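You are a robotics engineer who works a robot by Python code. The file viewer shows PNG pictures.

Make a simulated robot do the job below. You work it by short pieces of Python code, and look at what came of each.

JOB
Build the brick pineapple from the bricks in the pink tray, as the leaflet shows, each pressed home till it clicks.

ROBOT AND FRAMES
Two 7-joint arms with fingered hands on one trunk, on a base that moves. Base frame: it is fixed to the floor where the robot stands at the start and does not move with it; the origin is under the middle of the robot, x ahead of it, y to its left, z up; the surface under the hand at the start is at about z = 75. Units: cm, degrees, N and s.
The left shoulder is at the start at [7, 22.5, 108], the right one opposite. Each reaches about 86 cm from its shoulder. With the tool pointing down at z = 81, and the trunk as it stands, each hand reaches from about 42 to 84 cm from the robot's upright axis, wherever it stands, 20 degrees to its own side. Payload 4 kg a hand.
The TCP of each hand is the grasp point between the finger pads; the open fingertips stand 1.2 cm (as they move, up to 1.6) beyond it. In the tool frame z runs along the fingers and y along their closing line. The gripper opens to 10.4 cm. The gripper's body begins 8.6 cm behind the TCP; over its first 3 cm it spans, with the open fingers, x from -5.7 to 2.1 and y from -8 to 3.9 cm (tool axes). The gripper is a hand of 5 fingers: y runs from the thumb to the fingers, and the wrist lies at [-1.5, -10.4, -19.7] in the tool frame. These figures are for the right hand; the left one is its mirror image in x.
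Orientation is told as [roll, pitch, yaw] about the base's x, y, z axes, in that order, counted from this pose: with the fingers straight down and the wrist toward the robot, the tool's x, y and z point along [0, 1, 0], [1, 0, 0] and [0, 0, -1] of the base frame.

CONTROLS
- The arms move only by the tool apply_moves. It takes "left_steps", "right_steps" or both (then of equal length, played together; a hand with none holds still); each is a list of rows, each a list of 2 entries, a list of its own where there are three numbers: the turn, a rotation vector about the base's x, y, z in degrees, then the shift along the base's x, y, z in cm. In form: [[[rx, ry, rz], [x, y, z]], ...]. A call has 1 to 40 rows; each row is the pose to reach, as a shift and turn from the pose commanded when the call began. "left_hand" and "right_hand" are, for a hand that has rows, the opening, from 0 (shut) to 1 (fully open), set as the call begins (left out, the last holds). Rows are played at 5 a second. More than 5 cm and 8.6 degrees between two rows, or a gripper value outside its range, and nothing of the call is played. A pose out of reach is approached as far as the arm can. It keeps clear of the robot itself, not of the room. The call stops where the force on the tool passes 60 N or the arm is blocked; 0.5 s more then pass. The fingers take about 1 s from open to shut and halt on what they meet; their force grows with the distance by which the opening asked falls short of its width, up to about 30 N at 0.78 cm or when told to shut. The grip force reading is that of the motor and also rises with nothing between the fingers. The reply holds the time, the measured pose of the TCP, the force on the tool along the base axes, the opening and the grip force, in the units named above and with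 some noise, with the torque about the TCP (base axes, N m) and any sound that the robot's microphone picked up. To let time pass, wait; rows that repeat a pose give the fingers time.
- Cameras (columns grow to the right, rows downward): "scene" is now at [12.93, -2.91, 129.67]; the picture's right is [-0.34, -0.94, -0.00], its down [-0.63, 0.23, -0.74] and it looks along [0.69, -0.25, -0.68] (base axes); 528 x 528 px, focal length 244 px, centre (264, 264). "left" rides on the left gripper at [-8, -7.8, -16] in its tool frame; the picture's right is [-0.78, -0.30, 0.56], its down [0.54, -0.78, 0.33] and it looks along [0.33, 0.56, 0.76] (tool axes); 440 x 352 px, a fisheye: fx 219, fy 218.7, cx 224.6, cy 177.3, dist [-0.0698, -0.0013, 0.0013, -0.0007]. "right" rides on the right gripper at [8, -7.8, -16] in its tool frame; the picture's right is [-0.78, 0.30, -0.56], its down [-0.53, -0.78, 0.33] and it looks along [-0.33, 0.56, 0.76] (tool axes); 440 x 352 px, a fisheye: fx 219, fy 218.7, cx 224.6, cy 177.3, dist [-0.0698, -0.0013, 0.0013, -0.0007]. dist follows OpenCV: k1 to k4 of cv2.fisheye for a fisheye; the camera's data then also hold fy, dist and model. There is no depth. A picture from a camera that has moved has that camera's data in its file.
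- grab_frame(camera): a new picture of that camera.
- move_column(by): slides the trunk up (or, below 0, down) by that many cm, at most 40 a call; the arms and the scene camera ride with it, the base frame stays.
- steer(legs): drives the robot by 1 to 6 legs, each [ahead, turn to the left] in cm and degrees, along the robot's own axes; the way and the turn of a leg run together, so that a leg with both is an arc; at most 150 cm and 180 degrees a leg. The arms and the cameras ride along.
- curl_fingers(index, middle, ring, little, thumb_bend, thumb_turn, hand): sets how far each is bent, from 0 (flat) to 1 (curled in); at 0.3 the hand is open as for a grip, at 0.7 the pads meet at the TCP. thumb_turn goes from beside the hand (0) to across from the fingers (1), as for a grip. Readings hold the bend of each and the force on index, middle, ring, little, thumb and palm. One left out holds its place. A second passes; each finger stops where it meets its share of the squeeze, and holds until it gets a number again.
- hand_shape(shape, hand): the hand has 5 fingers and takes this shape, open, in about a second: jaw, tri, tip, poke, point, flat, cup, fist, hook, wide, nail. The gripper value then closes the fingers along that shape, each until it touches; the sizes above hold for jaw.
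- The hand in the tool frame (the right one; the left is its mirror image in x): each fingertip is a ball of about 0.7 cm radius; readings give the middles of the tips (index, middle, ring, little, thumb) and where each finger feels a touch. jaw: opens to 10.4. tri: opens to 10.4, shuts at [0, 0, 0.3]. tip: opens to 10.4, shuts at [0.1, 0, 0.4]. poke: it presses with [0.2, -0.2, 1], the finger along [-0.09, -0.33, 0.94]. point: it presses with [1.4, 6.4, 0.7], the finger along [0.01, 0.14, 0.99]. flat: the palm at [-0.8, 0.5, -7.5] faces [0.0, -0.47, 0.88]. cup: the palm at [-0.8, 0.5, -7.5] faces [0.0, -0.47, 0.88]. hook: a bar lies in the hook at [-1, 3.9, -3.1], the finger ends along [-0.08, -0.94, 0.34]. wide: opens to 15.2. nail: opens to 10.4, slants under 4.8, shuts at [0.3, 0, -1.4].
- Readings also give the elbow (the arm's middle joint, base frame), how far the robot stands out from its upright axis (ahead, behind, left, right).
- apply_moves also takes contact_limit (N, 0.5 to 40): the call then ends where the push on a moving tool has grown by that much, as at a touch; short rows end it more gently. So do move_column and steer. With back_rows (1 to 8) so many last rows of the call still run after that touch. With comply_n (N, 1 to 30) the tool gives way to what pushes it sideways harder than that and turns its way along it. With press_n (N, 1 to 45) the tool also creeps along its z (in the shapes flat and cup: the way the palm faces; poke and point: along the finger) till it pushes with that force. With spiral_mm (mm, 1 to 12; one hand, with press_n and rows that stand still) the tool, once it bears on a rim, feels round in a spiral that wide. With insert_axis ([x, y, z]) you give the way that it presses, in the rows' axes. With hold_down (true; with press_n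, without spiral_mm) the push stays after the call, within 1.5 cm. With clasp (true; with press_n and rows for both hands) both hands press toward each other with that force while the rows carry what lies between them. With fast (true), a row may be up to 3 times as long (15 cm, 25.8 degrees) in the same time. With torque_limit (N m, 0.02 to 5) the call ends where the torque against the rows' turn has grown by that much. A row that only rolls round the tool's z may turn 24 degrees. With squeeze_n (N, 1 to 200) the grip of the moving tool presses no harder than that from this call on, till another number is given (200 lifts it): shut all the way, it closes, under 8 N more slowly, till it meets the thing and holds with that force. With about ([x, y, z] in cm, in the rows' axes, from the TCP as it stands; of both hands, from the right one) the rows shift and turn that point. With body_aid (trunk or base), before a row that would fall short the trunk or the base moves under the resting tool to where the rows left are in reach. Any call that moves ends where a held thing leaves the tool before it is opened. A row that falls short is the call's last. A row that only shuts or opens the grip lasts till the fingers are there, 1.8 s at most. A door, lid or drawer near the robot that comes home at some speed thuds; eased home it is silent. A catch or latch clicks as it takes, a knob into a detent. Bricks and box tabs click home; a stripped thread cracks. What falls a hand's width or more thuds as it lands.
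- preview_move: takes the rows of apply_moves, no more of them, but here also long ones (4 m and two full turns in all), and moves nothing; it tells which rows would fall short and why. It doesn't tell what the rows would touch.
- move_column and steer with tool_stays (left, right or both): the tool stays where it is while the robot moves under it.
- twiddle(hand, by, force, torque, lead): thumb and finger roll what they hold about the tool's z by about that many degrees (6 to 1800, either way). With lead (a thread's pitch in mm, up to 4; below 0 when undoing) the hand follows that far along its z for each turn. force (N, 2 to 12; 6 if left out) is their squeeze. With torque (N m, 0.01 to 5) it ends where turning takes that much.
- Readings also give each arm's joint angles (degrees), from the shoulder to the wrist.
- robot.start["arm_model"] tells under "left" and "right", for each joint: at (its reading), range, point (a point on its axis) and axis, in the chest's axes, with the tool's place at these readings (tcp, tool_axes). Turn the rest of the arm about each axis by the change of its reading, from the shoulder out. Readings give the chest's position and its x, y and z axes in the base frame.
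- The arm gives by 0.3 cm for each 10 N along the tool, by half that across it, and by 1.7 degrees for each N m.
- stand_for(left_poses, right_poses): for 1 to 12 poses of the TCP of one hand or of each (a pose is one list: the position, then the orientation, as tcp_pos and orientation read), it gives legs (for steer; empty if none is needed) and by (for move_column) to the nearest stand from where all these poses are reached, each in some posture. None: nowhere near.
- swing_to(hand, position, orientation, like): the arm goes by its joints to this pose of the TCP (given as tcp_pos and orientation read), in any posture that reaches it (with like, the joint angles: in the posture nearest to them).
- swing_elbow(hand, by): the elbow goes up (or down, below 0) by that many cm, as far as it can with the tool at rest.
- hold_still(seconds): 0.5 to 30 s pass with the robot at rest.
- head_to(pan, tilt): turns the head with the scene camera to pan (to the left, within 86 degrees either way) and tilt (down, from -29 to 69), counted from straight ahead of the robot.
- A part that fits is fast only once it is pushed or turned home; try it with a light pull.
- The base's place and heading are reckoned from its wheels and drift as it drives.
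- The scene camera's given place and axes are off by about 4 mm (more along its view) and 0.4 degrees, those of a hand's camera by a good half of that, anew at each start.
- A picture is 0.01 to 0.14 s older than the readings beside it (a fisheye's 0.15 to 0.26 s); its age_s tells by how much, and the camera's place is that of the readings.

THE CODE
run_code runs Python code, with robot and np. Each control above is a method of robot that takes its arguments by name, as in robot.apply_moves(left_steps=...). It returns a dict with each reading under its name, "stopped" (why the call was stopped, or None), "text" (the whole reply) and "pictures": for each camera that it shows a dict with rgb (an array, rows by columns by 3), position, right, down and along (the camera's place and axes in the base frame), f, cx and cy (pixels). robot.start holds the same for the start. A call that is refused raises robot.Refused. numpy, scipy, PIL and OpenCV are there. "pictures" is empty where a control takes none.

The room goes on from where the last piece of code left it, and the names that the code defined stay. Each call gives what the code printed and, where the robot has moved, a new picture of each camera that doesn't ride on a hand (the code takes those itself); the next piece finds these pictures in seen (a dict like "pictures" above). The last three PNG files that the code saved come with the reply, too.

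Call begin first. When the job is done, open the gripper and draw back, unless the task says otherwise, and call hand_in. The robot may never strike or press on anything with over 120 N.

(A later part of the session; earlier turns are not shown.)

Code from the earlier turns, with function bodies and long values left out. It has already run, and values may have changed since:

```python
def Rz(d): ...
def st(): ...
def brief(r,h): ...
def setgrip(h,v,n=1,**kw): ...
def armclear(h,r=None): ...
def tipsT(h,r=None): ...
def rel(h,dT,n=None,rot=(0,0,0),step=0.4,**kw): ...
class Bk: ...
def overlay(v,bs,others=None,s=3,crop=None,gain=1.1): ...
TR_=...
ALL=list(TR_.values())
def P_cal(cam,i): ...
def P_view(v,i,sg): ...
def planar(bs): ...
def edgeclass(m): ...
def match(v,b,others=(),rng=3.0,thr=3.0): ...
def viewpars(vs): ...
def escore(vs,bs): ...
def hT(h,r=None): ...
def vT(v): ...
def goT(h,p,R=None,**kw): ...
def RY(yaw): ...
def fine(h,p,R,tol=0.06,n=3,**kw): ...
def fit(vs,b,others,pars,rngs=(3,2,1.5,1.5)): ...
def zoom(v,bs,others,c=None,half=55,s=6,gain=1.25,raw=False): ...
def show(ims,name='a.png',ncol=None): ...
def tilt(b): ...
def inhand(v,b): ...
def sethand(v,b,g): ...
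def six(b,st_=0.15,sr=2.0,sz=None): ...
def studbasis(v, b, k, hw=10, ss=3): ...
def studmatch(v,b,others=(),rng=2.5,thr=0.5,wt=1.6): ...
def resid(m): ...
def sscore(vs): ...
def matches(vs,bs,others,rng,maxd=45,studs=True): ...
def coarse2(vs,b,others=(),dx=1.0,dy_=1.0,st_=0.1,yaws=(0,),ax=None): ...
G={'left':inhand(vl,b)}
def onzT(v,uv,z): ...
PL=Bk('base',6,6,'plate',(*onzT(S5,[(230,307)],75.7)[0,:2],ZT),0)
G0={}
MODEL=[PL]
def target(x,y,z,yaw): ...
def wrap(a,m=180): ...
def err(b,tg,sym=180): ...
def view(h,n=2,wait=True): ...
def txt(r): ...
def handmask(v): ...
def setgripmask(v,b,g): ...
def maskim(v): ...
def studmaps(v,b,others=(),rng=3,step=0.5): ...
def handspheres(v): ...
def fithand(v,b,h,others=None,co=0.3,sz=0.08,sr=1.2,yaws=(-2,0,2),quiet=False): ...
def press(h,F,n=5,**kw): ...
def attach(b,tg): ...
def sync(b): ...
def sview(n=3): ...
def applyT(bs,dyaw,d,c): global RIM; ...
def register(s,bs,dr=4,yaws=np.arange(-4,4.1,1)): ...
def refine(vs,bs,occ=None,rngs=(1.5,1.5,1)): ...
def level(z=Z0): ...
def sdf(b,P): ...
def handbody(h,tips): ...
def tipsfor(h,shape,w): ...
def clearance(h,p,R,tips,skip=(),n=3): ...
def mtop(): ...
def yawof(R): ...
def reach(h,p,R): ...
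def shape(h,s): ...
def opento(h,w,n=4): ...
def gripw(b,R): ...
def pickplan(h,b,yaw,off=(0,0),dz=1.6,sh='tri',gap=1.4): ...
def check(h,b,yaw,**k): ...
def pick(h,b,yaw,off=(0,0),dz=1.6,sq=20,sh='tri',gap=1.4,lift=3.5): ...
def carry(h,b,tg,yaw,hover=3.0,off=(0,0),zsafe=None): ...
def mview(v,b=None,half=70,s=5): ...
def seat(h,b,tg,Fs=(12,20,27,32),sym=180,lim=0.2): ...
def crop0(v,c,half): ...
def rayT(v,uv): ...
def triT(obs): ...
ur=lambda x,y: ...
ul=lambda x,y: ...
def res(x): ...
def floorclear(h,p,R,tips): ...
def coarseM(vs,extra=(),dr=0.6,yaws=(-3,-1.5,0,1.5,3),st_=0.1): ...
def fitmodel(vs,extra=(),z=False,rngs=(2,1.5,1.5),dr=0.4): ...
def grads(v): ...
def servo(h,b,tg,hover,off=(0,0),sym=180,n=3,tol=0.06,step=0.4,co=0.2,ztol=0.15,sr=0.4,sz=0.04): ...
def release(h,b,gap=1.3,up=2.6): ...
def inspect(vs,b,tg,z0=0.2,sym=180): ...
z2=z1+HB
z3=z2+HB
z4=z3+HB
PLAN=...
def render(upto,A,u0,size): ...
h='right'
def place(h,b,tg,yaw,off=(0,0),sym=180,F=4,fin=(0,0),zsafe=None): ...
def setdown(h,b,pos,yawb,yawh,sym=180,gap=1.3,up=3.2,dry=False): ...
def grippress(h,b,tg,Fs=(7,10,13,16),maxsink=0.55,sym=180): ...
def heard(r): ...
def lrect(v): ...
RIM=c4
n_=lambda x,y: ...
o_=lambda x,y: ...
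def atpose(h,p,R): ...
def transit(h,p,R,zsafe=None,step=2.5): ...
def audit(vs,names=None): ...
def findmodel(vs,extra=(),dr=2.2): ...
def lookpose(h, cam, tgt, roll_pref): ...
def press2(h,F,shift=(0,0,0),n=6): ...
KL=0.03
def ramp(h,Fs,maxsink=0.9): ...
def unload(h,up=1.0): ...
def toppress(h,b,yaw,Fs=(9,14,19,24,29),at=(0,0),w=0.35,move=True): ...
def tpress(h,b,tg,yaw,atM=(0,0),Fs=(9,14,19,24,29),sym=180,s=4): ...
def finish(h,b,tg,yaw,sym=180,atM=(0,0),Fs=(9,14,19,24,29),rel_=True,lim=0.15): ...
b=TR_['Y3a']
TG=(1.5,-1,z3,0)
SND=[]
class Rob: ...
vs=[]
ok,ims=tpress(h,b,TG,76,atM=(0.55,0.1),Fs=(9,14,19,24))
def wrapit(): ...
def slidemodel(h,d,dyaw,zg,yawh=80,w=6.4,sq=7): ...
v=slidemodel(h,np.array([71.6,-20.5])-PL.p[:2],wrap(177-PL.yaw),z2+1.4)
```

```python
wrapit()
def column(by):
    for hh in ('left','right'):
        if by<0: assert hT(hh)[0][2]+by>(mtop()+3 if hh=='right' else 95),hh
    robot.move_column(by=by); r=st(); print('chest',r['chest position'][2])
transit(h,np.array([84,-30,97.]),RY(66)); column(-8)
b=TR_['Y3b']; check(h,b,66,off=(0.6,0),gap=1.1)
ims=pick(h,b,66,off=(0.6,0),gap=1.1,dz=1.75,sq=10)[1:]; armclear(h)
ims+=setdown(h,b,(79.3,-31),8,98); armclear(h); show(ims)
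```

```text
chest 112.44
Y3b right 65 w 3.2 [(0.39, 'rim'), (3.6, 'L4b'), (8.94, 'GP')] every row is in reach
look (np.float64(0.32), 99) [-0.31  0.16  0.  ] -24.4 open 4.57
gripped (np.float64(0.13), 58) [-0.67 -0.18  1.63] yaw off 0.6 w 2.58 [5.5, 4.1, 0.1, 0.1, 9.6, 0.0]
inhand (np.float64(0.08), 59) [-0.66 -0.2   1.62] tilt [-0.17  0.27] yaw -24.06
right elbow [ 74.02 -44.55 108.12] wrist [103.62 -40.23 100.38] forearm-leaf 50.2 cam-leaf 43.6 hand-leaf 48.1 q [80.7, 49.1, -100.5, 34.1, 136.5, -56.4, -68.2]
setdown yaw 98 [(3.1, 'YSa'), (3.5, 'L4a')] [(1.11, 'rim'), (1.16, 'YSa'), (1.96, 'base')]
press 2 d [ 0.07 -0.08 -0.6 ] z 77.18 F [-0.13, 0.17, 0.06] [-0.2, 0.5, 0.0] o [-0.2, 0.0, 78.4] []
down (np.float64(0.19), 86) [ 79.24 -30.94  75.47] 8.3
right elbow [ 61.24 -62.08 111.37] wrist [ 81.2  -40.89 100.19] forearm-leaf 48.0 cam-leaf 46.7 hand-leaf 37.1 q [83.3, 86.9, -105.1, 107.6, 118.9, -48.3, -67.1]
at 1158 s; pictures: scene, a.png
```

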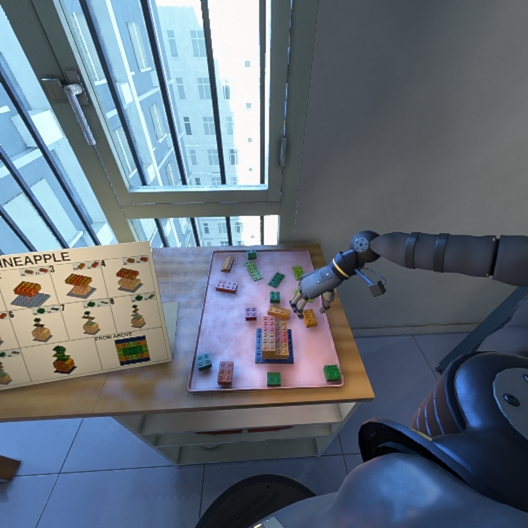

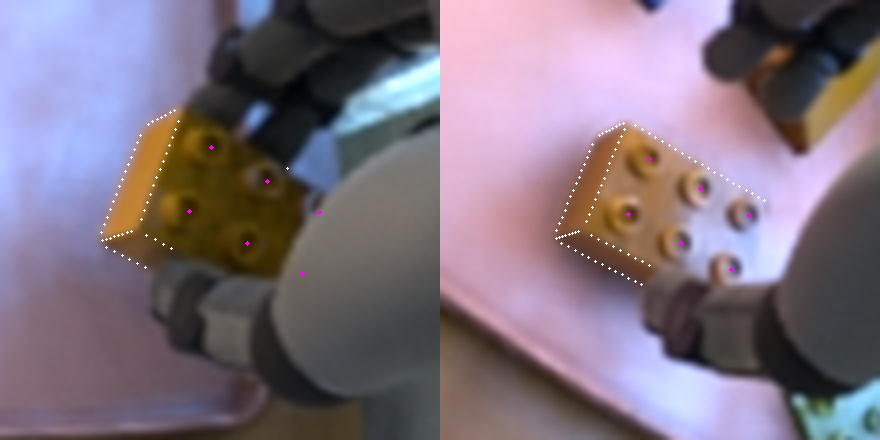

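```python
wrapit(); column(8)
TG=(-1.5,1,z3,0)
ims=pick(h,b,8,off=(0,0.2),gap=1.25,dz=1.75,sq=14)[1:]; armclear(h)
ims+=place(h,b,TG,-3,off=(0,0.25),fin=(0,0.02)); armclear(h); show(ims,ncol=3)
```

```text
chest 120.32
look (np.float64(0.21), 118) [-0.13 -0.01  0.  ] 9.2 open 6.06
gripped (np.float64(0.25), 81) [ 0.07 -0.1   1.68] yaw off -0.6 w 4.13 [6.8, 7.3, 0.0, 0.1, 14.2, 0.0]
inhand (np.float64(0.13), 81) [ 0.1  -0.09  1.63] tilt [ 1.64 -0.49] yaw 8.62
right elbow [ 64.07 -60.07 117.18] wrist [ 69.37 -34.01 100.39] forearm-leaf 42.3 cam-leaf 32.0 hand-leaf 37.5 q [71.0, 79.2, -113.2, 124.2, 16.1, -56.1, 97.8]
servo m (0.3, 477) [-0.06  0.02] 0.24 | b 0.14 81 [ 0.1  -0.06  1.67] tilt [ 0.46 -0.48] | err(model) [ 0.13 -0.38 -2.85] 0.3
servo m (0.4, 499) [0. 0.] -0.04 | b 0.12 83 [ 0.1  -0.07  1.66] tilt [ 0.52 -0.47] | err(model) [ 0.   -0.27 -2.76] 0.3
servo m (0.38, 492) [-0.01 -0.  ] 0.02 | b 0.1 82 [ 0.1  -0.07  1.66] tilt [ 0.58 -0.49] | err(model) [ 0.   -0.26 -2.76] 0.4
servo m (0.41, 483) [-0.02 -0.02] -0.14 | b 0.66 52 [ 0.14 -0.09  1.65] tilt [ 0.26 -0.4 ] | err(model) [ 0.02 -0.09 -0.61] 0.1
servo m (0.44, 492) [-0.01  0.  ] 0.01 | b 0.56 51 [ 0.15 -0.09  1.65] tilt [ 0.21 -0.43] | err(model) [ 0.04 -0.08 -0.61] 0.2
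servo m (0.37, 494) [ 0.11 -0.  ] 0.03 | b 0.48 50 [ 0.15 -0.1   1.65] tilt [ 0.17 -0.5 ] | err(model) [ 0.01 -0.06 -0.67] -0.0
press 4 d [-0.11  0.05 -0.4 ] z 81.83 F [0.32, -0.66, 2.27] [0.6, -2.1, 4.1] o [-0.2, -0.3, -20.3] []
servo m (0.48, 505) [-0.13  0.02] -0.14 | b 0.41 48 [ 0.17 -0.08  1.65] tilt [ 0.39 -0.55] | err(model) [ 0.02 -0.02 -0.24] -3.2
right elbow [ 70.6  -51.26 114.16] wrist [ 63.23 -23.59 101.43] forearm-leaf 34.7 cam-leaf 24.3 hand-leaf 28.1 q [70.9, 60.2, -112.6, 130.9, 20.0, -83.7, 117.4]
at 1185 s; pictures: scene, a.png
```

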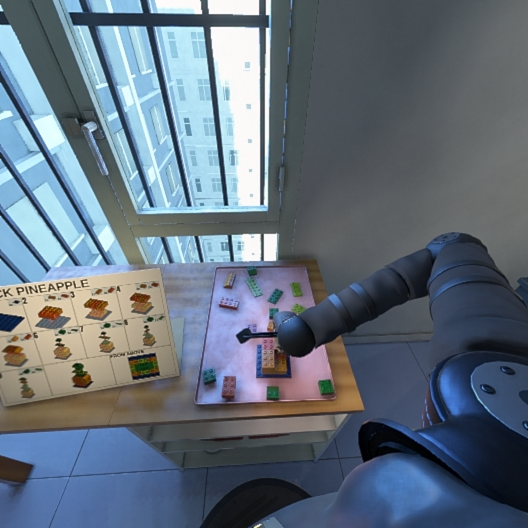

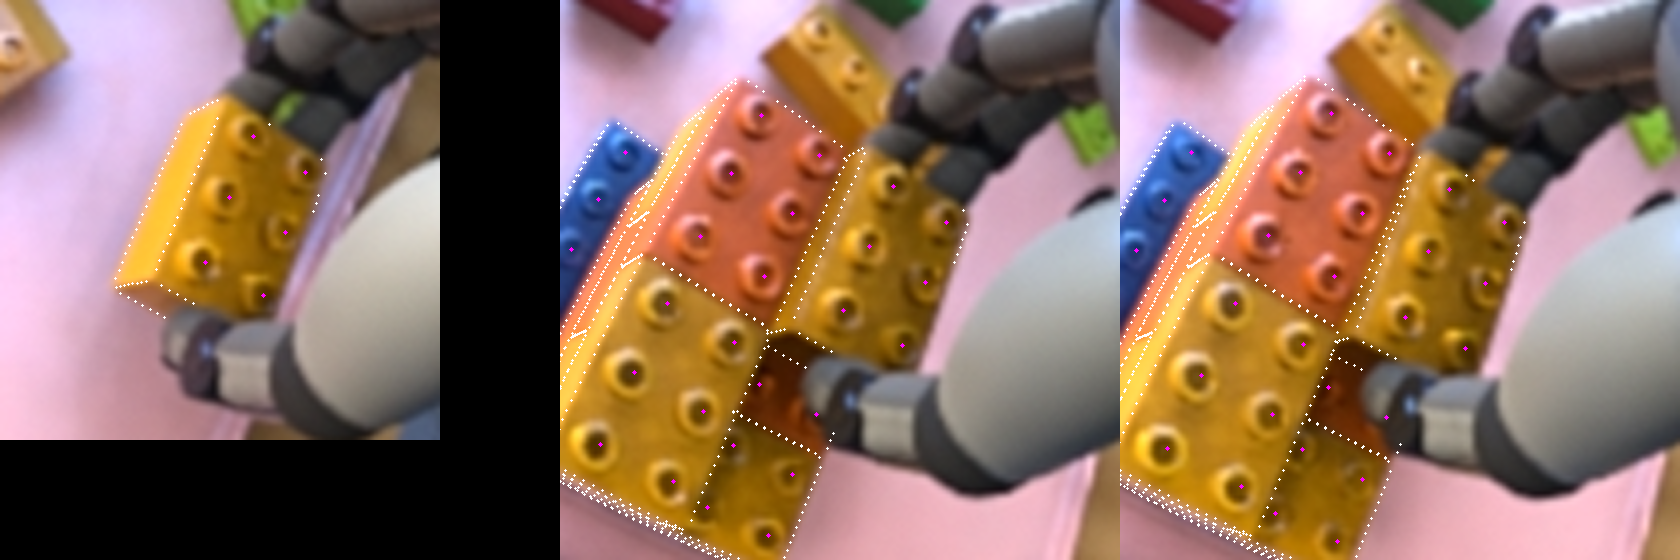

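```python
wrapit()
def finish(h,b,tg,yaw,sym=180,atM=(0,0),Fs=(9,14,19,24,28),rel_=True,lim=0.15,pyaw=None,more=()):
    if rel_: release(h,b)
    if pyaw is not None: p,y=target(*tg); transit(h,p+[0,0,b.h+3.4],RY(pyaw+wrap(PL.yaw-pyaw,90)),zsafe=mtop()+3.4); yaw=pyaw
    v1=view(h); d=inspect([v1],b,tg,0.25,sym); ims=[mview(v1,b,s=4)]
    if np.linalg.norm(d[:2])>lim or np.abs(tilt(b)).max()>5 or d[2]>0.6: print('CHECK: not true'); return False,ims
    up=(-b.R[:,2]@PL.R)[:2]; at=np.array(atM)+np.clip(up*6,-0.25,0.25)
    n0=len(SND); ok,im=tpress(h,b,tg,yaw,at,Fs,sym)
    for at in more:
        if ok or len(SND)>n0: break
        ok,im=tpress(h,b,tg,yaw,at,Fs[:-1],sym)
    return ok,ims+im
ok,ims=finish(h,b,TG,-3,atM=(-0.1,0),pyaw=87,more=[(-0.55,0),(0.45,0)]); show(ims)
```

```text
inspect m ((0.53, 485), array([ 0.03, -0.03,  0.  ]), 0.11) b (np.float64(0.22), 116) offset(model) [-0.12 -0.12  0.21] tilt [ 1.67 -1.69] dyaw -0.0
CHECK: not true
at 1193 s; pictures: scene, a.png
```

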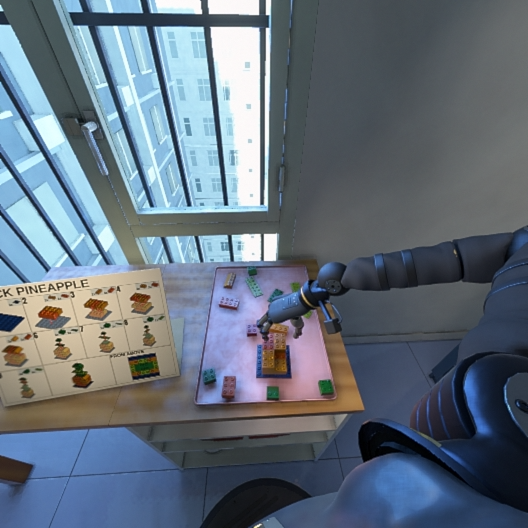

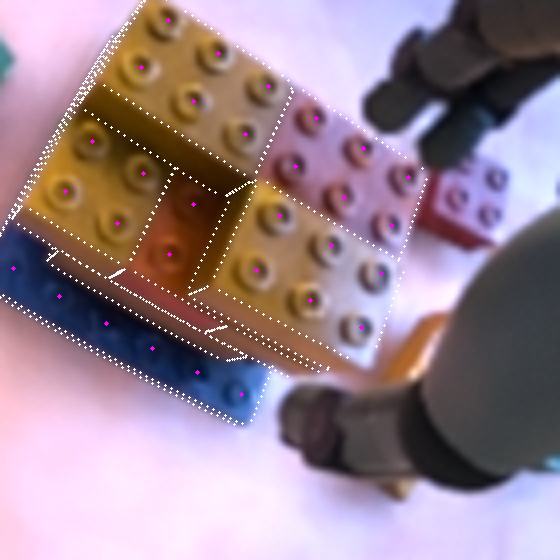

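```python
wrapit()
p,y=target(*TG); b.p=p+[0,0,0.3]
ok,ims=tpress(h,b,TG,87,(-0.2,0.0),(9,14,19,24,28))
if not ok: ok,im=tpress(h,b,TG,87,(-0.55,-0.1),(9,14,19,24)); ims+=im
show(ims)
```

```text
press 4 d [ 0.1  -0.03 -0.52] z 83.67 F(T) [ 0.74 -0.98  2.85]  
  press 9 d [0.03 0.07 0.01] z 83.68 F(T) [ 0.34 -2.91  8.94]  
  press 14 d [ 0.05 -0.03 -0.03] z 83.65 F(T) [ 0.42 -2.61 12.92]  
  press 19 d [ 0.07 -0.02 -0.24] z 83.41 F(T) [ 1.35 -2.73 17.7 ]  
  press 24 d [ 0.   -0.03 -0.02] z 83.39 F(T) [ 0.27 -2.57 23.48]  
  press 28 d [-0.06 -0.07 -0.1 ] z 83.29 F(T) [-1.15 -2.5  27.02]  
inspect m ((0.41, 491), array([-0.01,  0.  ,  0.  ]), 0.1) b (np.float64(0.21), 118) offset(model) [-0.13 -0.01 -0.06] tilt [-0.81  0.38] dyaw -0.5
NO CLICK
  press 4 d [ 0.13  0.12 -0.3 ] z 83.42 F(T) [0.29 0.33 3.96]  
  press 9 d [-0.01 -0.03 -0.03] z 83.39 F(T) [ 1.43 -1.09  9.07]  
  press 14 d [ 0.05 -0.07  0.1 ] z 83.49 F(T) [ 1.71 -1.47 13.51]  
  press 19 d [ 0.04 -0.04 -0.02] z 83.47 F(T) [-0.01 -2.18 19.35]  
   >> heard click at 1233.4 in apply_moves
  press 24 d [-0.03  0.02 -0.04] z 83.43 F(T) [-1.26 -1.84 23.39] heard: click 
inspect m ((0.3, 491), array([ 0.04, -0.  ,  0.  ]), 0.67) b (np.float64(0.36), 107) offset(model) [-0.16  0.01 -0.1 ] tilt [-1.09 -1.41] dyaw -0.6
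clicked
at 1241 s; pictures: scene, a.png
```

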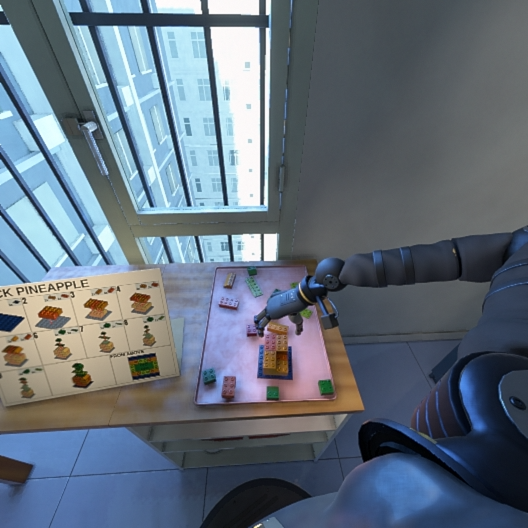

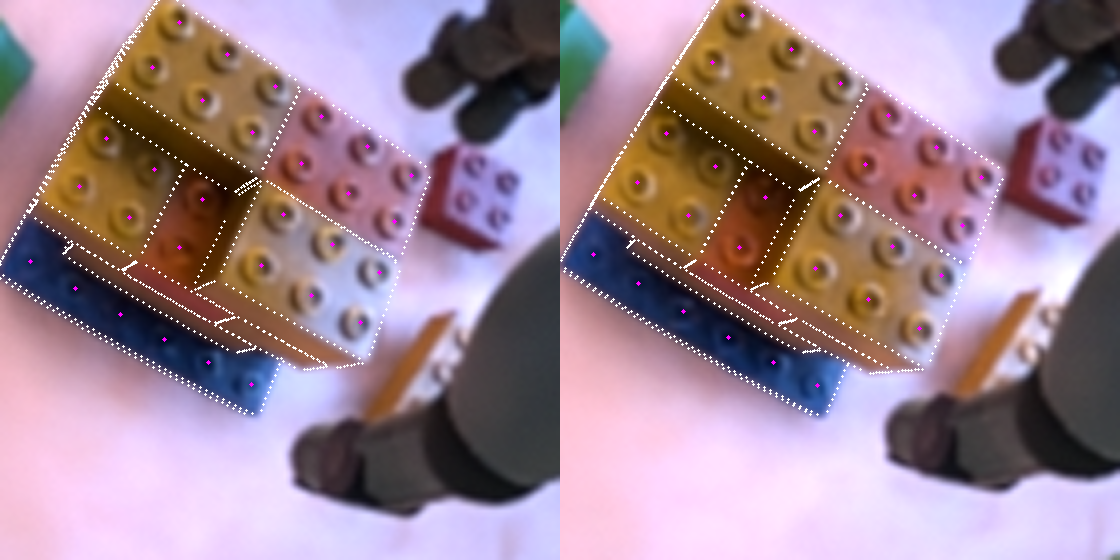

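```python
wrapit()
b=TR_['O3a']; TG=(1.5,1,z3,0); check(h,b,87,off=(0.15,-0.25),gap=1.0,dz=2.0)
```

```text
O3a right 88 w 3.2 [(0.46, 'G2a'), (2.21, 'rim'), (4.34, 'base')] every row is in reach
at 1241 s; pictures: scene
```

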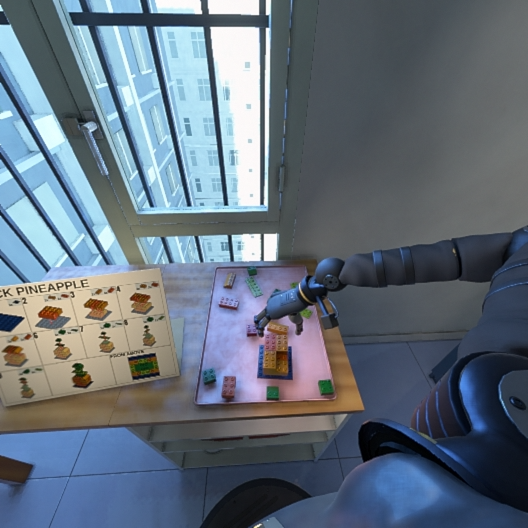

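```python
wrapit()
ims=pick(h,b,87,off=(0.0,-0.2),gap=1.0,dz=2.0,sq=7)[1:]; armclear(h)
carry(h,b,TG,87,3.2,(0.3,0.3))
v=servo(h,b,TG,2.7,(0.22,0.22),n=1,tol=0.08,sr=1.2,sz=0.08,co=0.3); G0[h]=G[h]
v=servo(h,b,TG,1.65,(0.2,0.2),n=1); ims.append(mview(v,b,s=4))
v=servo(h,b,TG,1.6,(0.03,0.03),n=2); ims.append(mview(v,b,s=4)); print(tipsT(h)[[0,1,4]]-PL.p)
show(ims)
```

```text
look (np.float64(0.2), 95) [ 0.01 -0.17  0.  ] -3.0 open 4.15
gripped (np.float64(0.51), 67) [-0.02 -0.09  2.08] yaw off -0.3 w 2.8 [3.0, 3.2, 0.0, 0.0, 6.2, 0.0]
inhand (np.float64(0.11), 67) [ 0.01 -0.14  2.04] tilt [-0.81  0.29] yaw -3.47
right elbow [ 72.04 -47.49 112.28] wrist [ 65.42 -19.35 100.76] forearm-leaf 30.0 cam-leaf 30.8 hand-leaf 15.5 q [69.3, 52.8, -107.9, 123.4, 38.9, -36.1, 32.0]
servo m (0.34, 354) [ 0.03 -0.05] -0.22 | b 0.2 75 [-0.01 -0.2   2.09] tilt [ 0.28 -0.3 ] | err(model) [-0.15 -0.3  -3.09] -0.6
servo m (0.35, 352) [-0.01 -0.06] -0.1 | b 0.23 79 [-0.03 -0.2   2.08] tilt [-0.09 -0.9 ] | err(model) [-0.21 -0.2  -2.7 ] -0.4
servo m (0.35, 345) [ 0. -0.] -0.02 | b 0.25 77 [-0.03 -0.2   2.08] tilt [-0.13 -0.96] | err(model) [-0.21 -0.2  -2.7 ] -0.4
servo m (0.3, 317) [-0.1  -0.01] 0.23 | b 0.23 76 [-0.03 -0.2   2.08] tilt [-0.03 -0.98] | err(model) [-0.17 -0.22 -1.64] 0.5
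servo m (0.29, 313) [0. 0.] 0.07 | b 0.22 78 [-0.04 -0.2   2.08] tilt [-0.01 -0.99] | err(model) [-0.18 -0.21 -1.63] 0.5
servo m (0.35, 347) [0.06 0.04] -0.36 | b 0.23 76 [-0.   -0.18  2.07] tilt [-0.18 -0.85] | err(model) [-0.05 -0.   -1.63] 0.5
[[-3.22  0.84  7.84]
 [-1.59  0.69  7.85]
 [-2.72 -3.37  8.01]]
at 1263 s; pictures: scene, a.png
```

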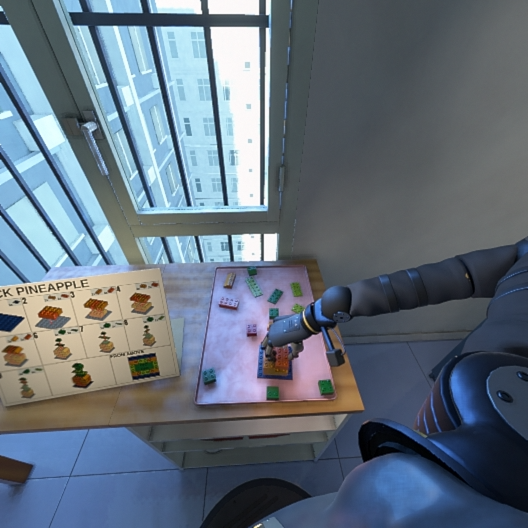

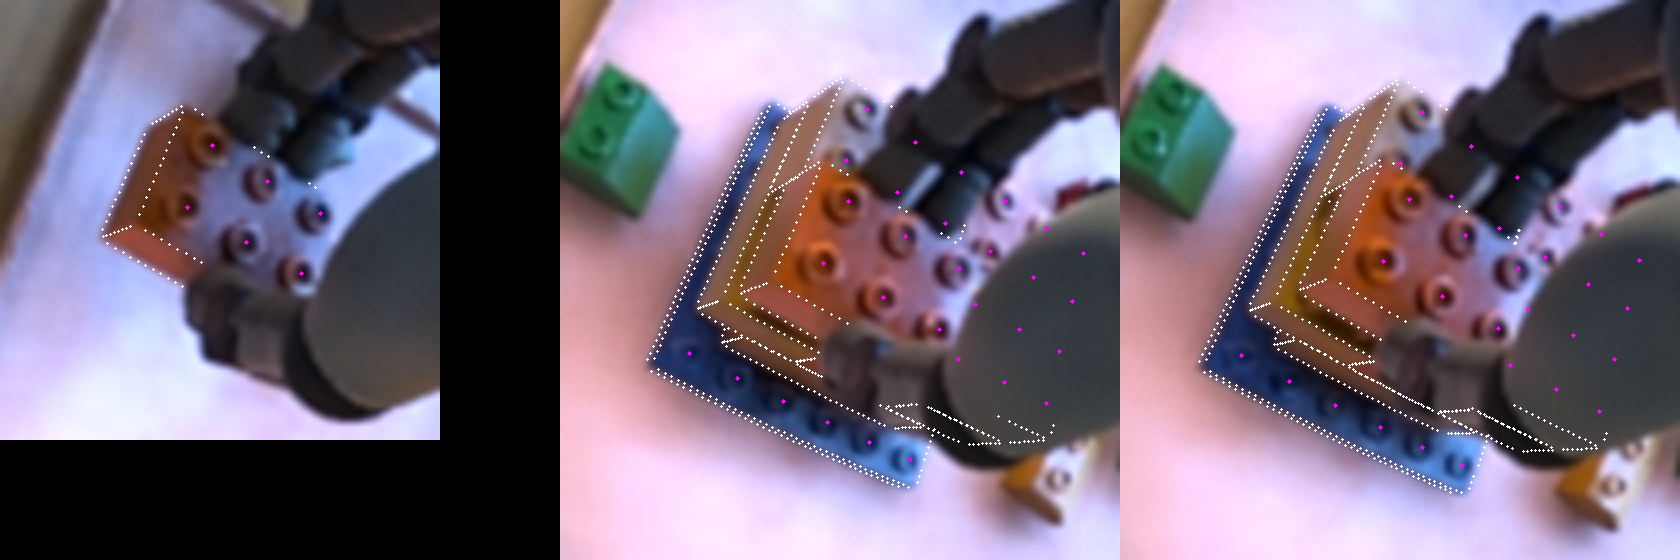

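```python
wrapit()
r,ex,f=press2(h,1.5,n=6); v=servo(h,b,TG,0,n=0); ims=[mview(v,b,s=4)]
e,ey=err(b,TG); em=e@PL.R
if abs(em[0])>0.09 or abs(em[1])>0.09:
    rel(h,[e[0],e[1],0.05],n=2); v=servo(h,b,TG,0,n=0)
r=setgrip(h,0.37,6); print(r[h+'_width'],r[h+'_finger forces'])
v=view(h); ims.append(zoom(v,[b],[],half=70,s=4,raw=True,c=b.p))
r=setgrip(h,0.45,3); rel(h,[0,0,2],step=0.5); v=view(h); inspect([v],b,TG,0.35); ims.append(mview(v,b,s=4)); show(ims)
```

```text
press 1.5 d [-0.05 -0.02 -0.36] z 83.38 F(T) [ 0.54 -0.24  0.95]  
servo m (0.35, 348) [-0.01 -0.06] 0.05 | b 0.26 72 [-0.05 -0.2   2.08] tilt [-0.2  -0.87] | err(model) [-0.08  0.02 -1.34] 0.5
3.88 [0.0, 1.3, 0.0, 0.0, 0.0, 0.0]
inspect m ((0.35, 316), array([0.04, 0.37, 0.  ]), -0.73) b (np.float64(0.29), 99) offset(model) [ 0.26 -0.08  0.27] tilt [ 1.63 -0.25] dyaw 2.0
at 1270 s; pictures: scene, a.png
```

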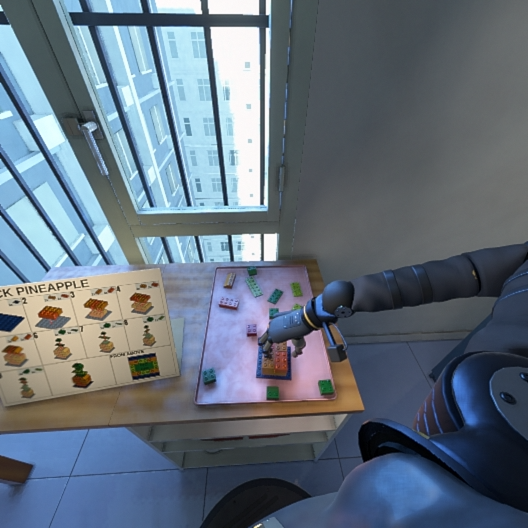

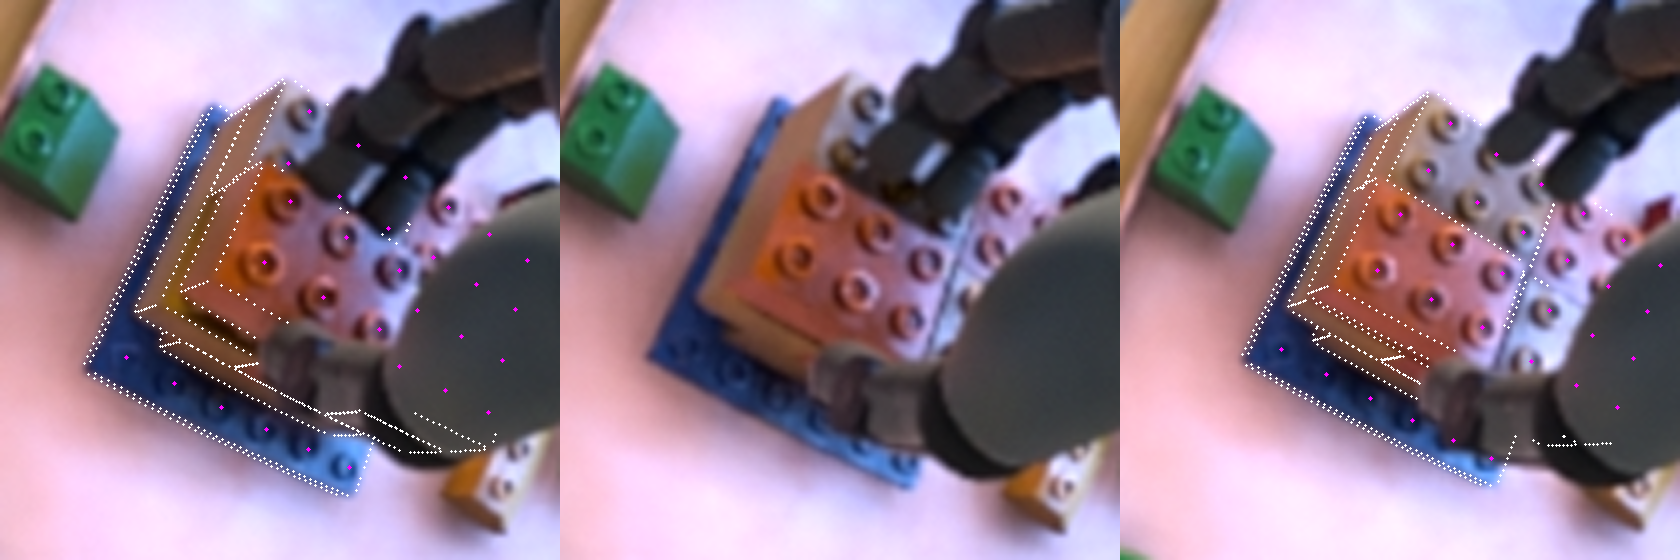

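```python
import inspect as _insp
wrapit()
h='right'
print(hT(h)); print(tipsT(h))
print(PLAN)
```

```text
(array([ 68.75, -22.15,  85.27]), array([[-1.  ,  0.08,  0.  ],
       [ 0.08,  1.  , -0.  ],
       [-0.  , -0.  , -1.  ]]))
[[ 68.14 -18.95  84.84]
 [ 69.86 -19.11  84.89]
 [ 71.14 -23.    90.79]
 [ 72.25 -23.27  91.53]
 [ 68.46 -25.34  85.04]]
[(1, 6, 6, 'plate', (15, 45, 120), (0, 0, 0, 0)), (2, 4, 2, 'brick', (215, 85, 25), (0, -1, 0.64, 0)), (2, 4, 2, 'brick', (225, 150, 15), (0, 1, 0.64, 0)), (3, 4, 2, 'brick', (225, 150, 15), (-2, 0, 2.56, 90)), (3, 4, 2, 'brick', (215, 85, 25), (0, 0, 2.56, 90)), (3, 4, 2, 'brick', (225, 150, 15), (2, 0, 2.56, 90)), (4, 3, 2, 'brick', (215, 85, 25), (-1.5, -1, 4.48, 0)), (4, 3, 2, 'brick', (225, 150, 15), (1.5, -1, 4.48, 0)), (4, 3, 2, 'brick', (225, 150, 15), (-1.5, 1, 4.48, 0)), (4, 3, 2, 'brick', (215, 85, 25), (1.5, 1, 4.48, 0)), (5, 4, 2, 'slope', (225, 150, 15), (-2, 0, 6.4, 90)), (5, 4, 2, 'brick', (215, 85, 25), (0, 0, 6.4, 90)), (5, 4, 2, 'slope', (225, 150, 15), (2, 0, 6.4, -90)), (6, 4, 2, 'plate', (15, 115, 45), (0, 0, 8.32, 0)), (6, 2, 2, 'brick', (15, 115, 45), (0, 0, 8.96, 0)), (7, 6, 2, 'plate', (125, 165, 35), (0, 0, 10.88, 0)), (7, 2, 2, 'brick', (15, 115, 45), (0, 0, 11.520000000000001, 0)), (8, 4, 2, 'plate', (125, 165, 35), (0, 0, 13.440000000000001, 90)), (8, 2, 2, 'brick', (15, 115, 45), (0, 0, 14.080000000000002, 0)), (9, 4, 2, 'plate', (125, 165, 35), (0, 0, 16.0, 0)), (9, 2, 2, 'slope', (15, 115, 45), (-1, 0, 16.64, 90)), (9, 2, 2, 'slope', (15, 115, 45), (1, 0, 16.64, -90))]
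at 1270 s; pictures: none, as the robot has not moved
```

```python
print(KL, RIM)
b=TR_['O3a']; TG=(1.5,1,z3,0)
v=view(h)
d=inspect([v],b,TG,0.25)
show([mview(v,b,s=5),zoom(v,[b],[b],half=70,s=5,raw=True)],'a.png')
```

```text
0.03 [[ 60.52  -0.48  76.3 ]
 [ 60.74 -35.74  76.3 ]
 [110.   -35.94  76.3 ]
 [109.89  -0.21  76.3 ]]
inspect m ((0.35, 307), array([0.01, 0.  , 0.  ]), -0.02) b (np.float64(0.18), 96) offset(model) [ 0.19 -0.12  0.18] tilt [ 1.53 -0.82] dyaw 1.6
at 1271 s; pictures: scene, a.png
```

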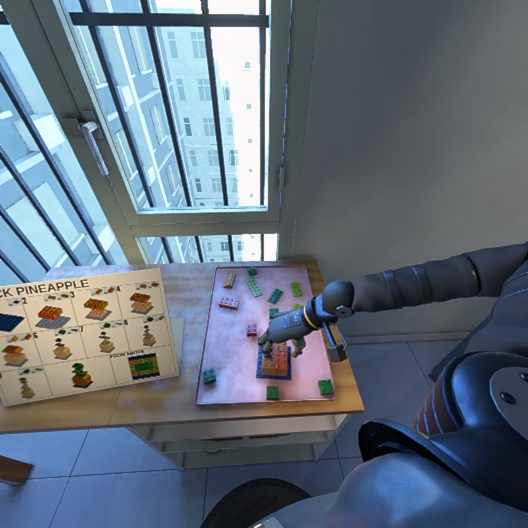

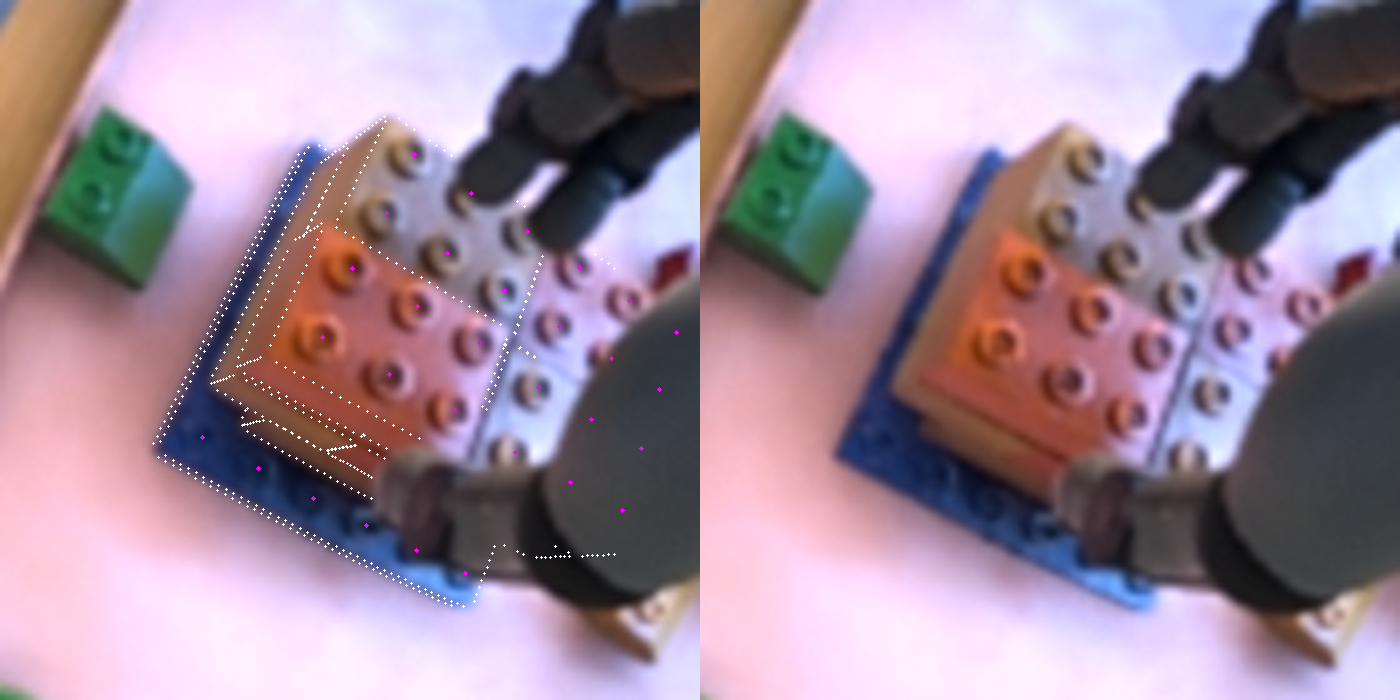

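```python
wrapit()
R=RY(87+wrap(PL.yaw-87,90))
opento(h,0.35,5); r=st(); t=np.array(r[h+'_fingertips']); print(t)
tipM=t[1]
def PM(X,Y,z): return PL.W(np.array([[X,Y,z]]))[0]
p=PM(5.06+0.7+0.5,1.55,z3+1.35)-R@tipM
print(p,clearance(h,p,R,t,[],4),reach(h,p,R))
transit(h,p+[0,0,3.0],R,zsafe=p[2]+3.0)
r=goT(h,p,R,step=0.5,contact_limit=3,quiet=True); brief(r,h)
fine(h,p,R)
v=view(h); im0=mview(v,b,s=4)
r=rel(h,-PL.R[:,0]*0.85,n=6,contact_limit=2); brief(r,h)
v=view(h); im1=mview(v,b,s=4)
r=rel(h,PL.R[:,0]*0.6,n=2); r=rel(h,[0,0,3.4],step=0.7); opento(h,8)
p2,_=target(*TG); transit(h,p2+[0,0,b.h+3.4],R,zsafe=mtop()+3.0)
v=view(h); coarseM([v],ALL,1.0,yaws=np.arange(-6,6.1,1.5),st_=0.125); d=inspect([v],b,TG,0.25)
show([im0,im1,mview(v,b,s=4),zoom(v,[b],[b],half=70,s=4,raw=True)],'a.png',2)
```

```text
[[ 0.82  0.85  0.4 ]
 [-0.92  0.93  0.39]
 [-2.46 -0.68 -5.51]
 [-3.57 -0.79 -6.05]
 [-0.02 -0.95  0.29]]
[ 63.83 -22.5   81.69] [(0.91, 'Y3a'), (1.13, 'Y4b'), (2.9, 'GSa'), (3.55, 'Y3b')] every row is in reach
right T [ 63.99 -22.41  81.77] o [-0.1, 0.0, 64.6] F [-0.1, -1.4, 0.1] w 0.36 stop None {}
right T [ 64.65 -22.75  81.79] o [-0.2, -0.1, 65.0] F [-0.8, -1.2, -0.5] w 0.36 stop None {}
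inspect m ((0.3, 348), array([ 0.01, -0.05,  0.  ]), 0.49) b (np.float64(0.25), 125) offset(model) [-0.14 -0.09  0.28] tilt [ 2.02 -2.69] dyaw -0.6
at 1286 s; pictures: scene, a.png
```

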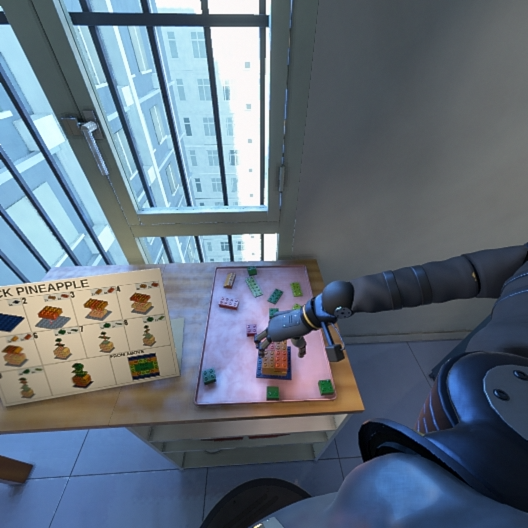

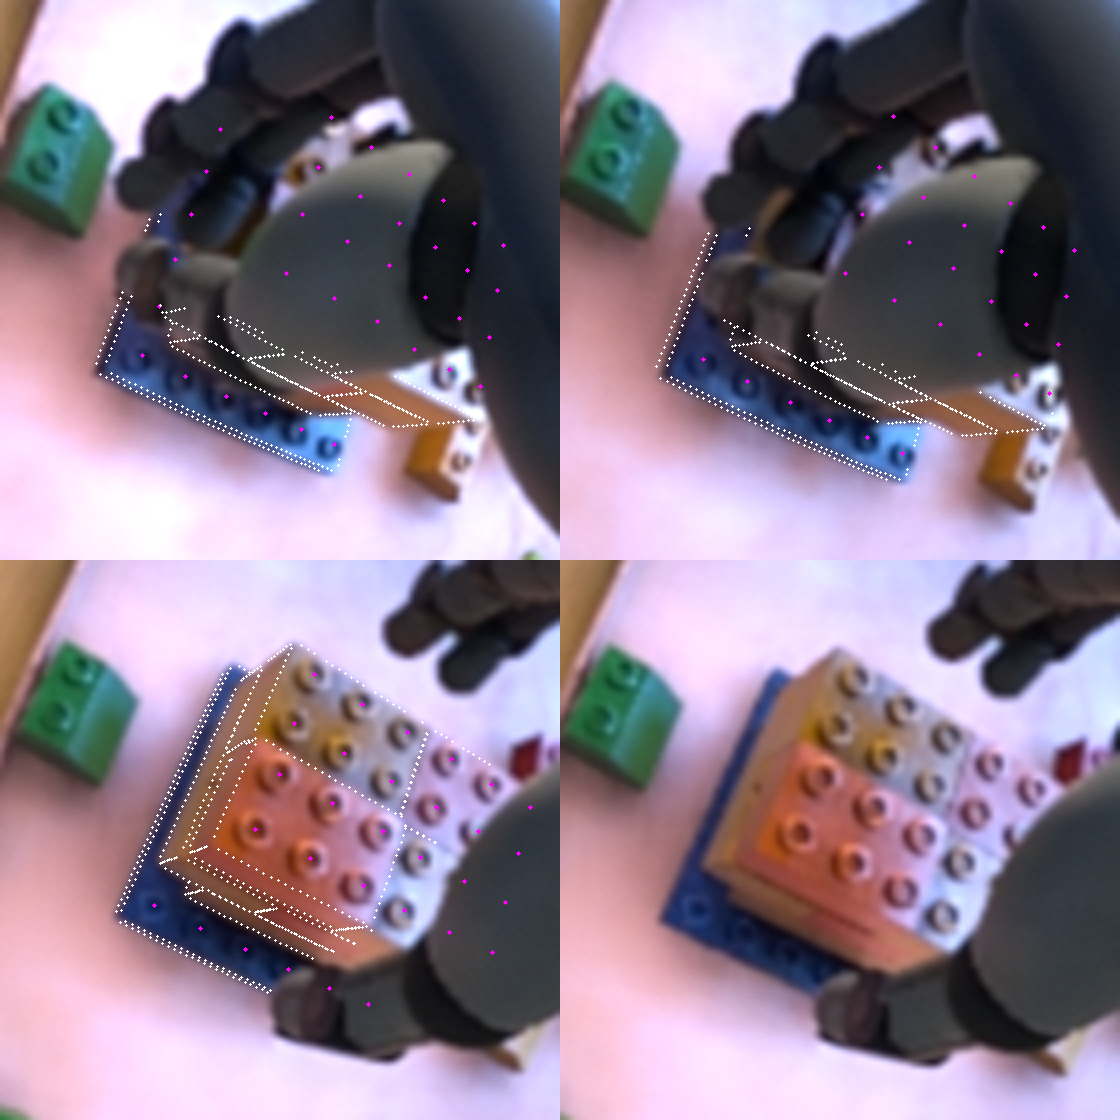

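```python
wrapit()
ok,ims=tpress(h,b,TG,87,(0.35,0),(9,14,19,24,28))
show(ims,'a.png')
```

```text
press 4 d [ 0.03  0.03 -0.5 ] z 83.77 F(T) [-0.19 -0.76  3.08]  
  press 9 d [-0.14  0.16 -0.16] z 83.61 F(T) [-0.86 -0.46  9.23]  
  press 14 d [ 0.07 -0.04 -0.06] z 83.55 F(T) [-0.36  0.39 13.04]  
   >> heard click at 1299.7 in apply_moves
  press 19 d [ 0.01 -0.08 -0.23] z 83.32 F(T) [ 0.46 -2.71 18.63] heard: click 
inspect m ((0.38, 336), array([-0.04, -0.01,  0.  ]), -0.12) b (np.float64(0.22), 105) offset(model) [-0.05  0.05 -0.15] tilt [-2.27  0.38] dyaw -0.1
clicked
at 1307 s; pictures: scene, a.png
```

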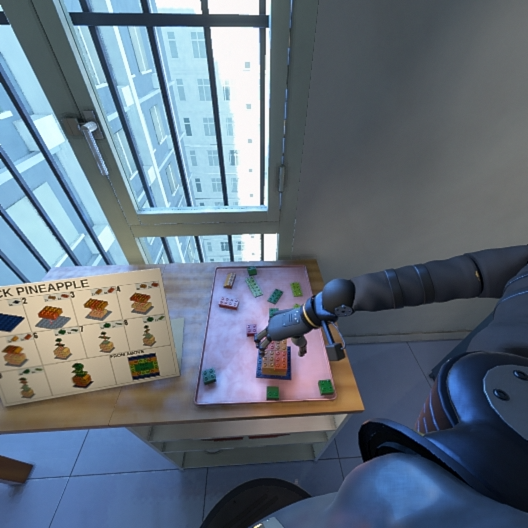

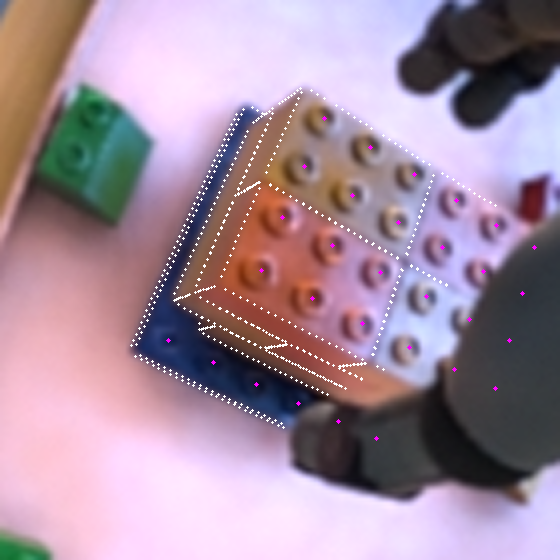

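```python
wrapit()
b=TR_['O4c']; TG=(0,0,z4,90)
check(h,b,77,dz=1.7)
ims=pick(h,b,77,dz=1.7,sq=14)
armclear(h)
show(ims,'a.png')
```

```text
O4c right 77 w 6.4 [(0.78, 'rim'), (3.59, 'YSb'), (5.2, 'L6')] every row is in reach
look (np.float64(0.16), 136) [-0.05 -0.08  0.  ] 77.0 open 7.76
gripped (np.float64(0.3), 104) [ 0.05 -0.03  1.59] yaw off -0.5 w 5.74 [6.6, 6.9, 0.1, 0.0, 13.4, 0.1]
inhand (np.float64(0.11), 95) [ 0.08 -0.04  1.57] tilt [0.42 0.41] yaw 76.26
right elbow [ 74.3  -40.49 112.46] wrist [ 90.85 -16.96 100.23] forearm-leaf 25.7 cam-leaf 19.4 hand-leaf 21.9 q [72.7, 40.4, -97.7, 68.2, 105.0, -34.0, -32.8]
at 1321 s; pictures: scene, a.png
```

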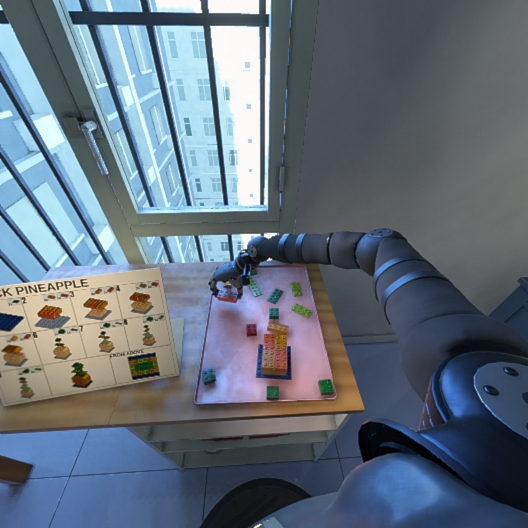

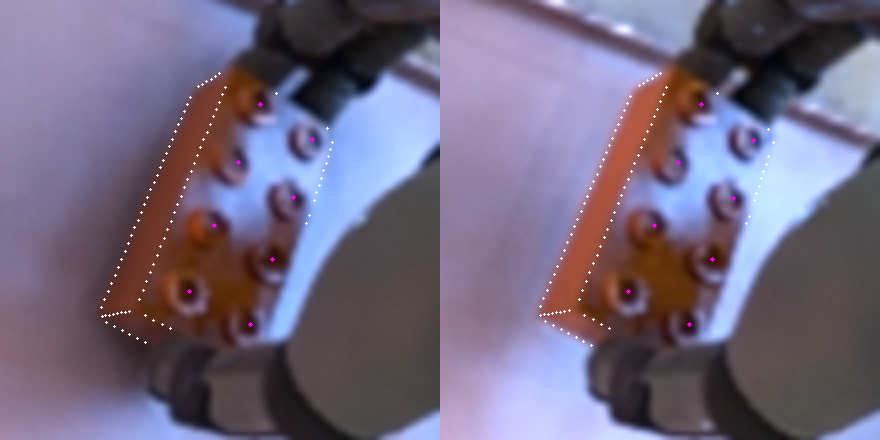

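```python
wrapit()
ims=place(h,b,TG,87)
show(ims,'a.png')
```

```text
servo m (0.35, 400) [-0.05  0.09] 0.07 | b 0.19 101 [ 0.03 -0.06  1.54] tilt [ 0.33 -0.59] | err(model) [ 0.01 -0.   -1.56] -0.4
servo m (0.31, 372) [ 0.08 -0.01] -0.12 | b 0.19 106 [ 0.07 -0.07  1.51] tilt [ 0.18 -0.58] | err(model) [-0.03  0.01 -1.22] 0.7
servo m (0.3, 365) [ 0.   -0.01] 0.0 | b 0.15 106 [ 0.07 -0.08  1.49] tilt [ 0.16 -0.54] | err(model) [-0.03 -0.   -1.24] 0.7
servo m (0.35, 377) [-0.  -0.1] 0.09 | b 0.21 97 [ 0.06 -0.06  1.52] tilt [ 0.29 -0.65] | err(model) [ 0.07 -0.03 -0.6 ] -0.3
servo m (0.31, 393) [0.03 0.09] -0.07 | b 0.2 98 [ 0.06 -0.06  1.52] tilt [ 0.3  -0.64] | err(model) [-0.03 -0.05 -0.6 ] -0.4
press 4 d [-0.13  0.05 -0.17] z 83.85 F [0.53, -0.68, 2.37] [1.2, -1.4, 3.6] o [-0.4, 0.0, 66.2] []
servo m (0.33, 382) [-0.12  0.  ] 0.09 | b 0.28 90 [ 0.04 -0.07  1.51] tilt [ 0.28 -0.93] | err(model) [ 0.02 -0.01 -0.41] 0.0
at 1332 s; pictures: scene, a.png
```

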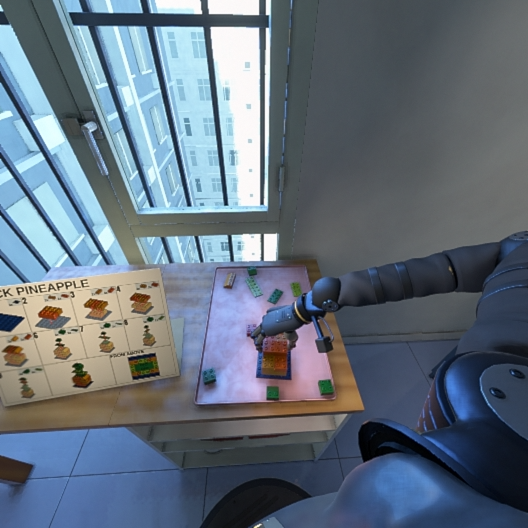

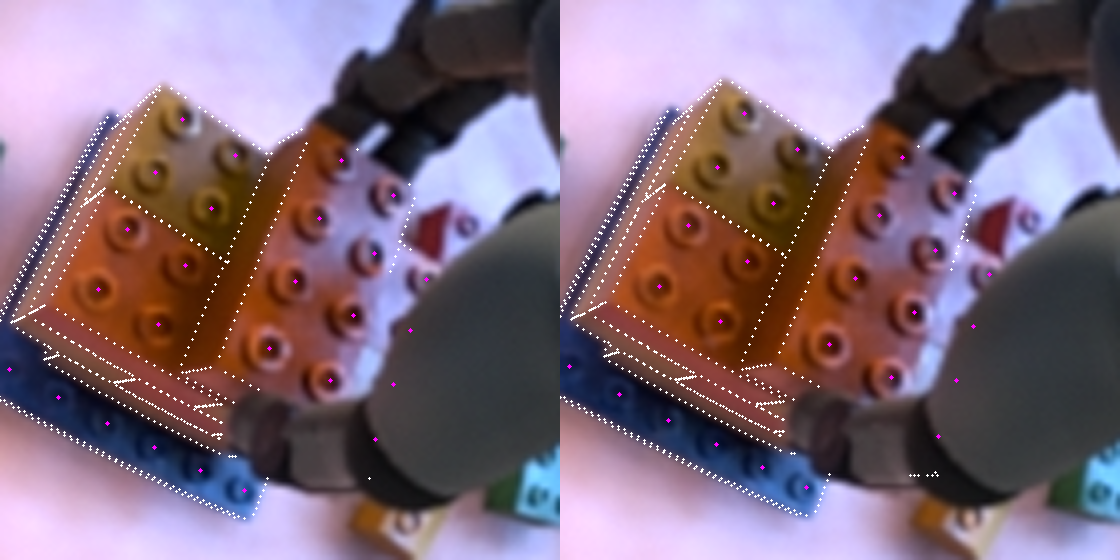

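```python
wrapit()
ok,ims=finish(h,b,TG,87)
show(ims,'a.png')
```

```text
inspect m ((0.42, 407), array([0.12, 0.04, 0.  ]), -0.01) b (np.float64(0.27), 144) offset(model) [-0.12 -0.08  0.31] tilt [ 0.88 -2.18] dyaw 0.4
  press 4 d [-0.    0.07 -0.36] z 85.69 F(T) [ 0.25 -0.81  3.81]  
  press 9 d [-0.02  0.02 -0.02] z 85.67 F(T) [-0.32 -1.29  8.32]  
  press 14 d [ 0.01  0.12 -0.22] z 85.45 F(T) [-0.97  1.99 13.07]  
  press 19 d [-0.06  0.22 -0.18] z 85.27 F(T) [ 0.39  2.98 16.66]  
  press 24 d [-0.01  0.24 -0.16] z 85.11 F(T) [ 0.68  1.32 23.94]  
  press 28 d [-0.01 -0.03  0.05] z 85.16 F(T) [-0.46 -1.84 29.2 ]  
   >> heard click at 1355.3 in apply_moves
unload ['heard: click']
inspect m ((0.6, 421), array([0.07, 0.01, 0.  ]), 0.63) b (np.float64(0.17), 133) offset(model) [-0.02 -0.02  0.01] tilt [-0.03  0.47] dyaw 0.1
NO CLICK
at 1363 s; pictures: scene, a.png
```

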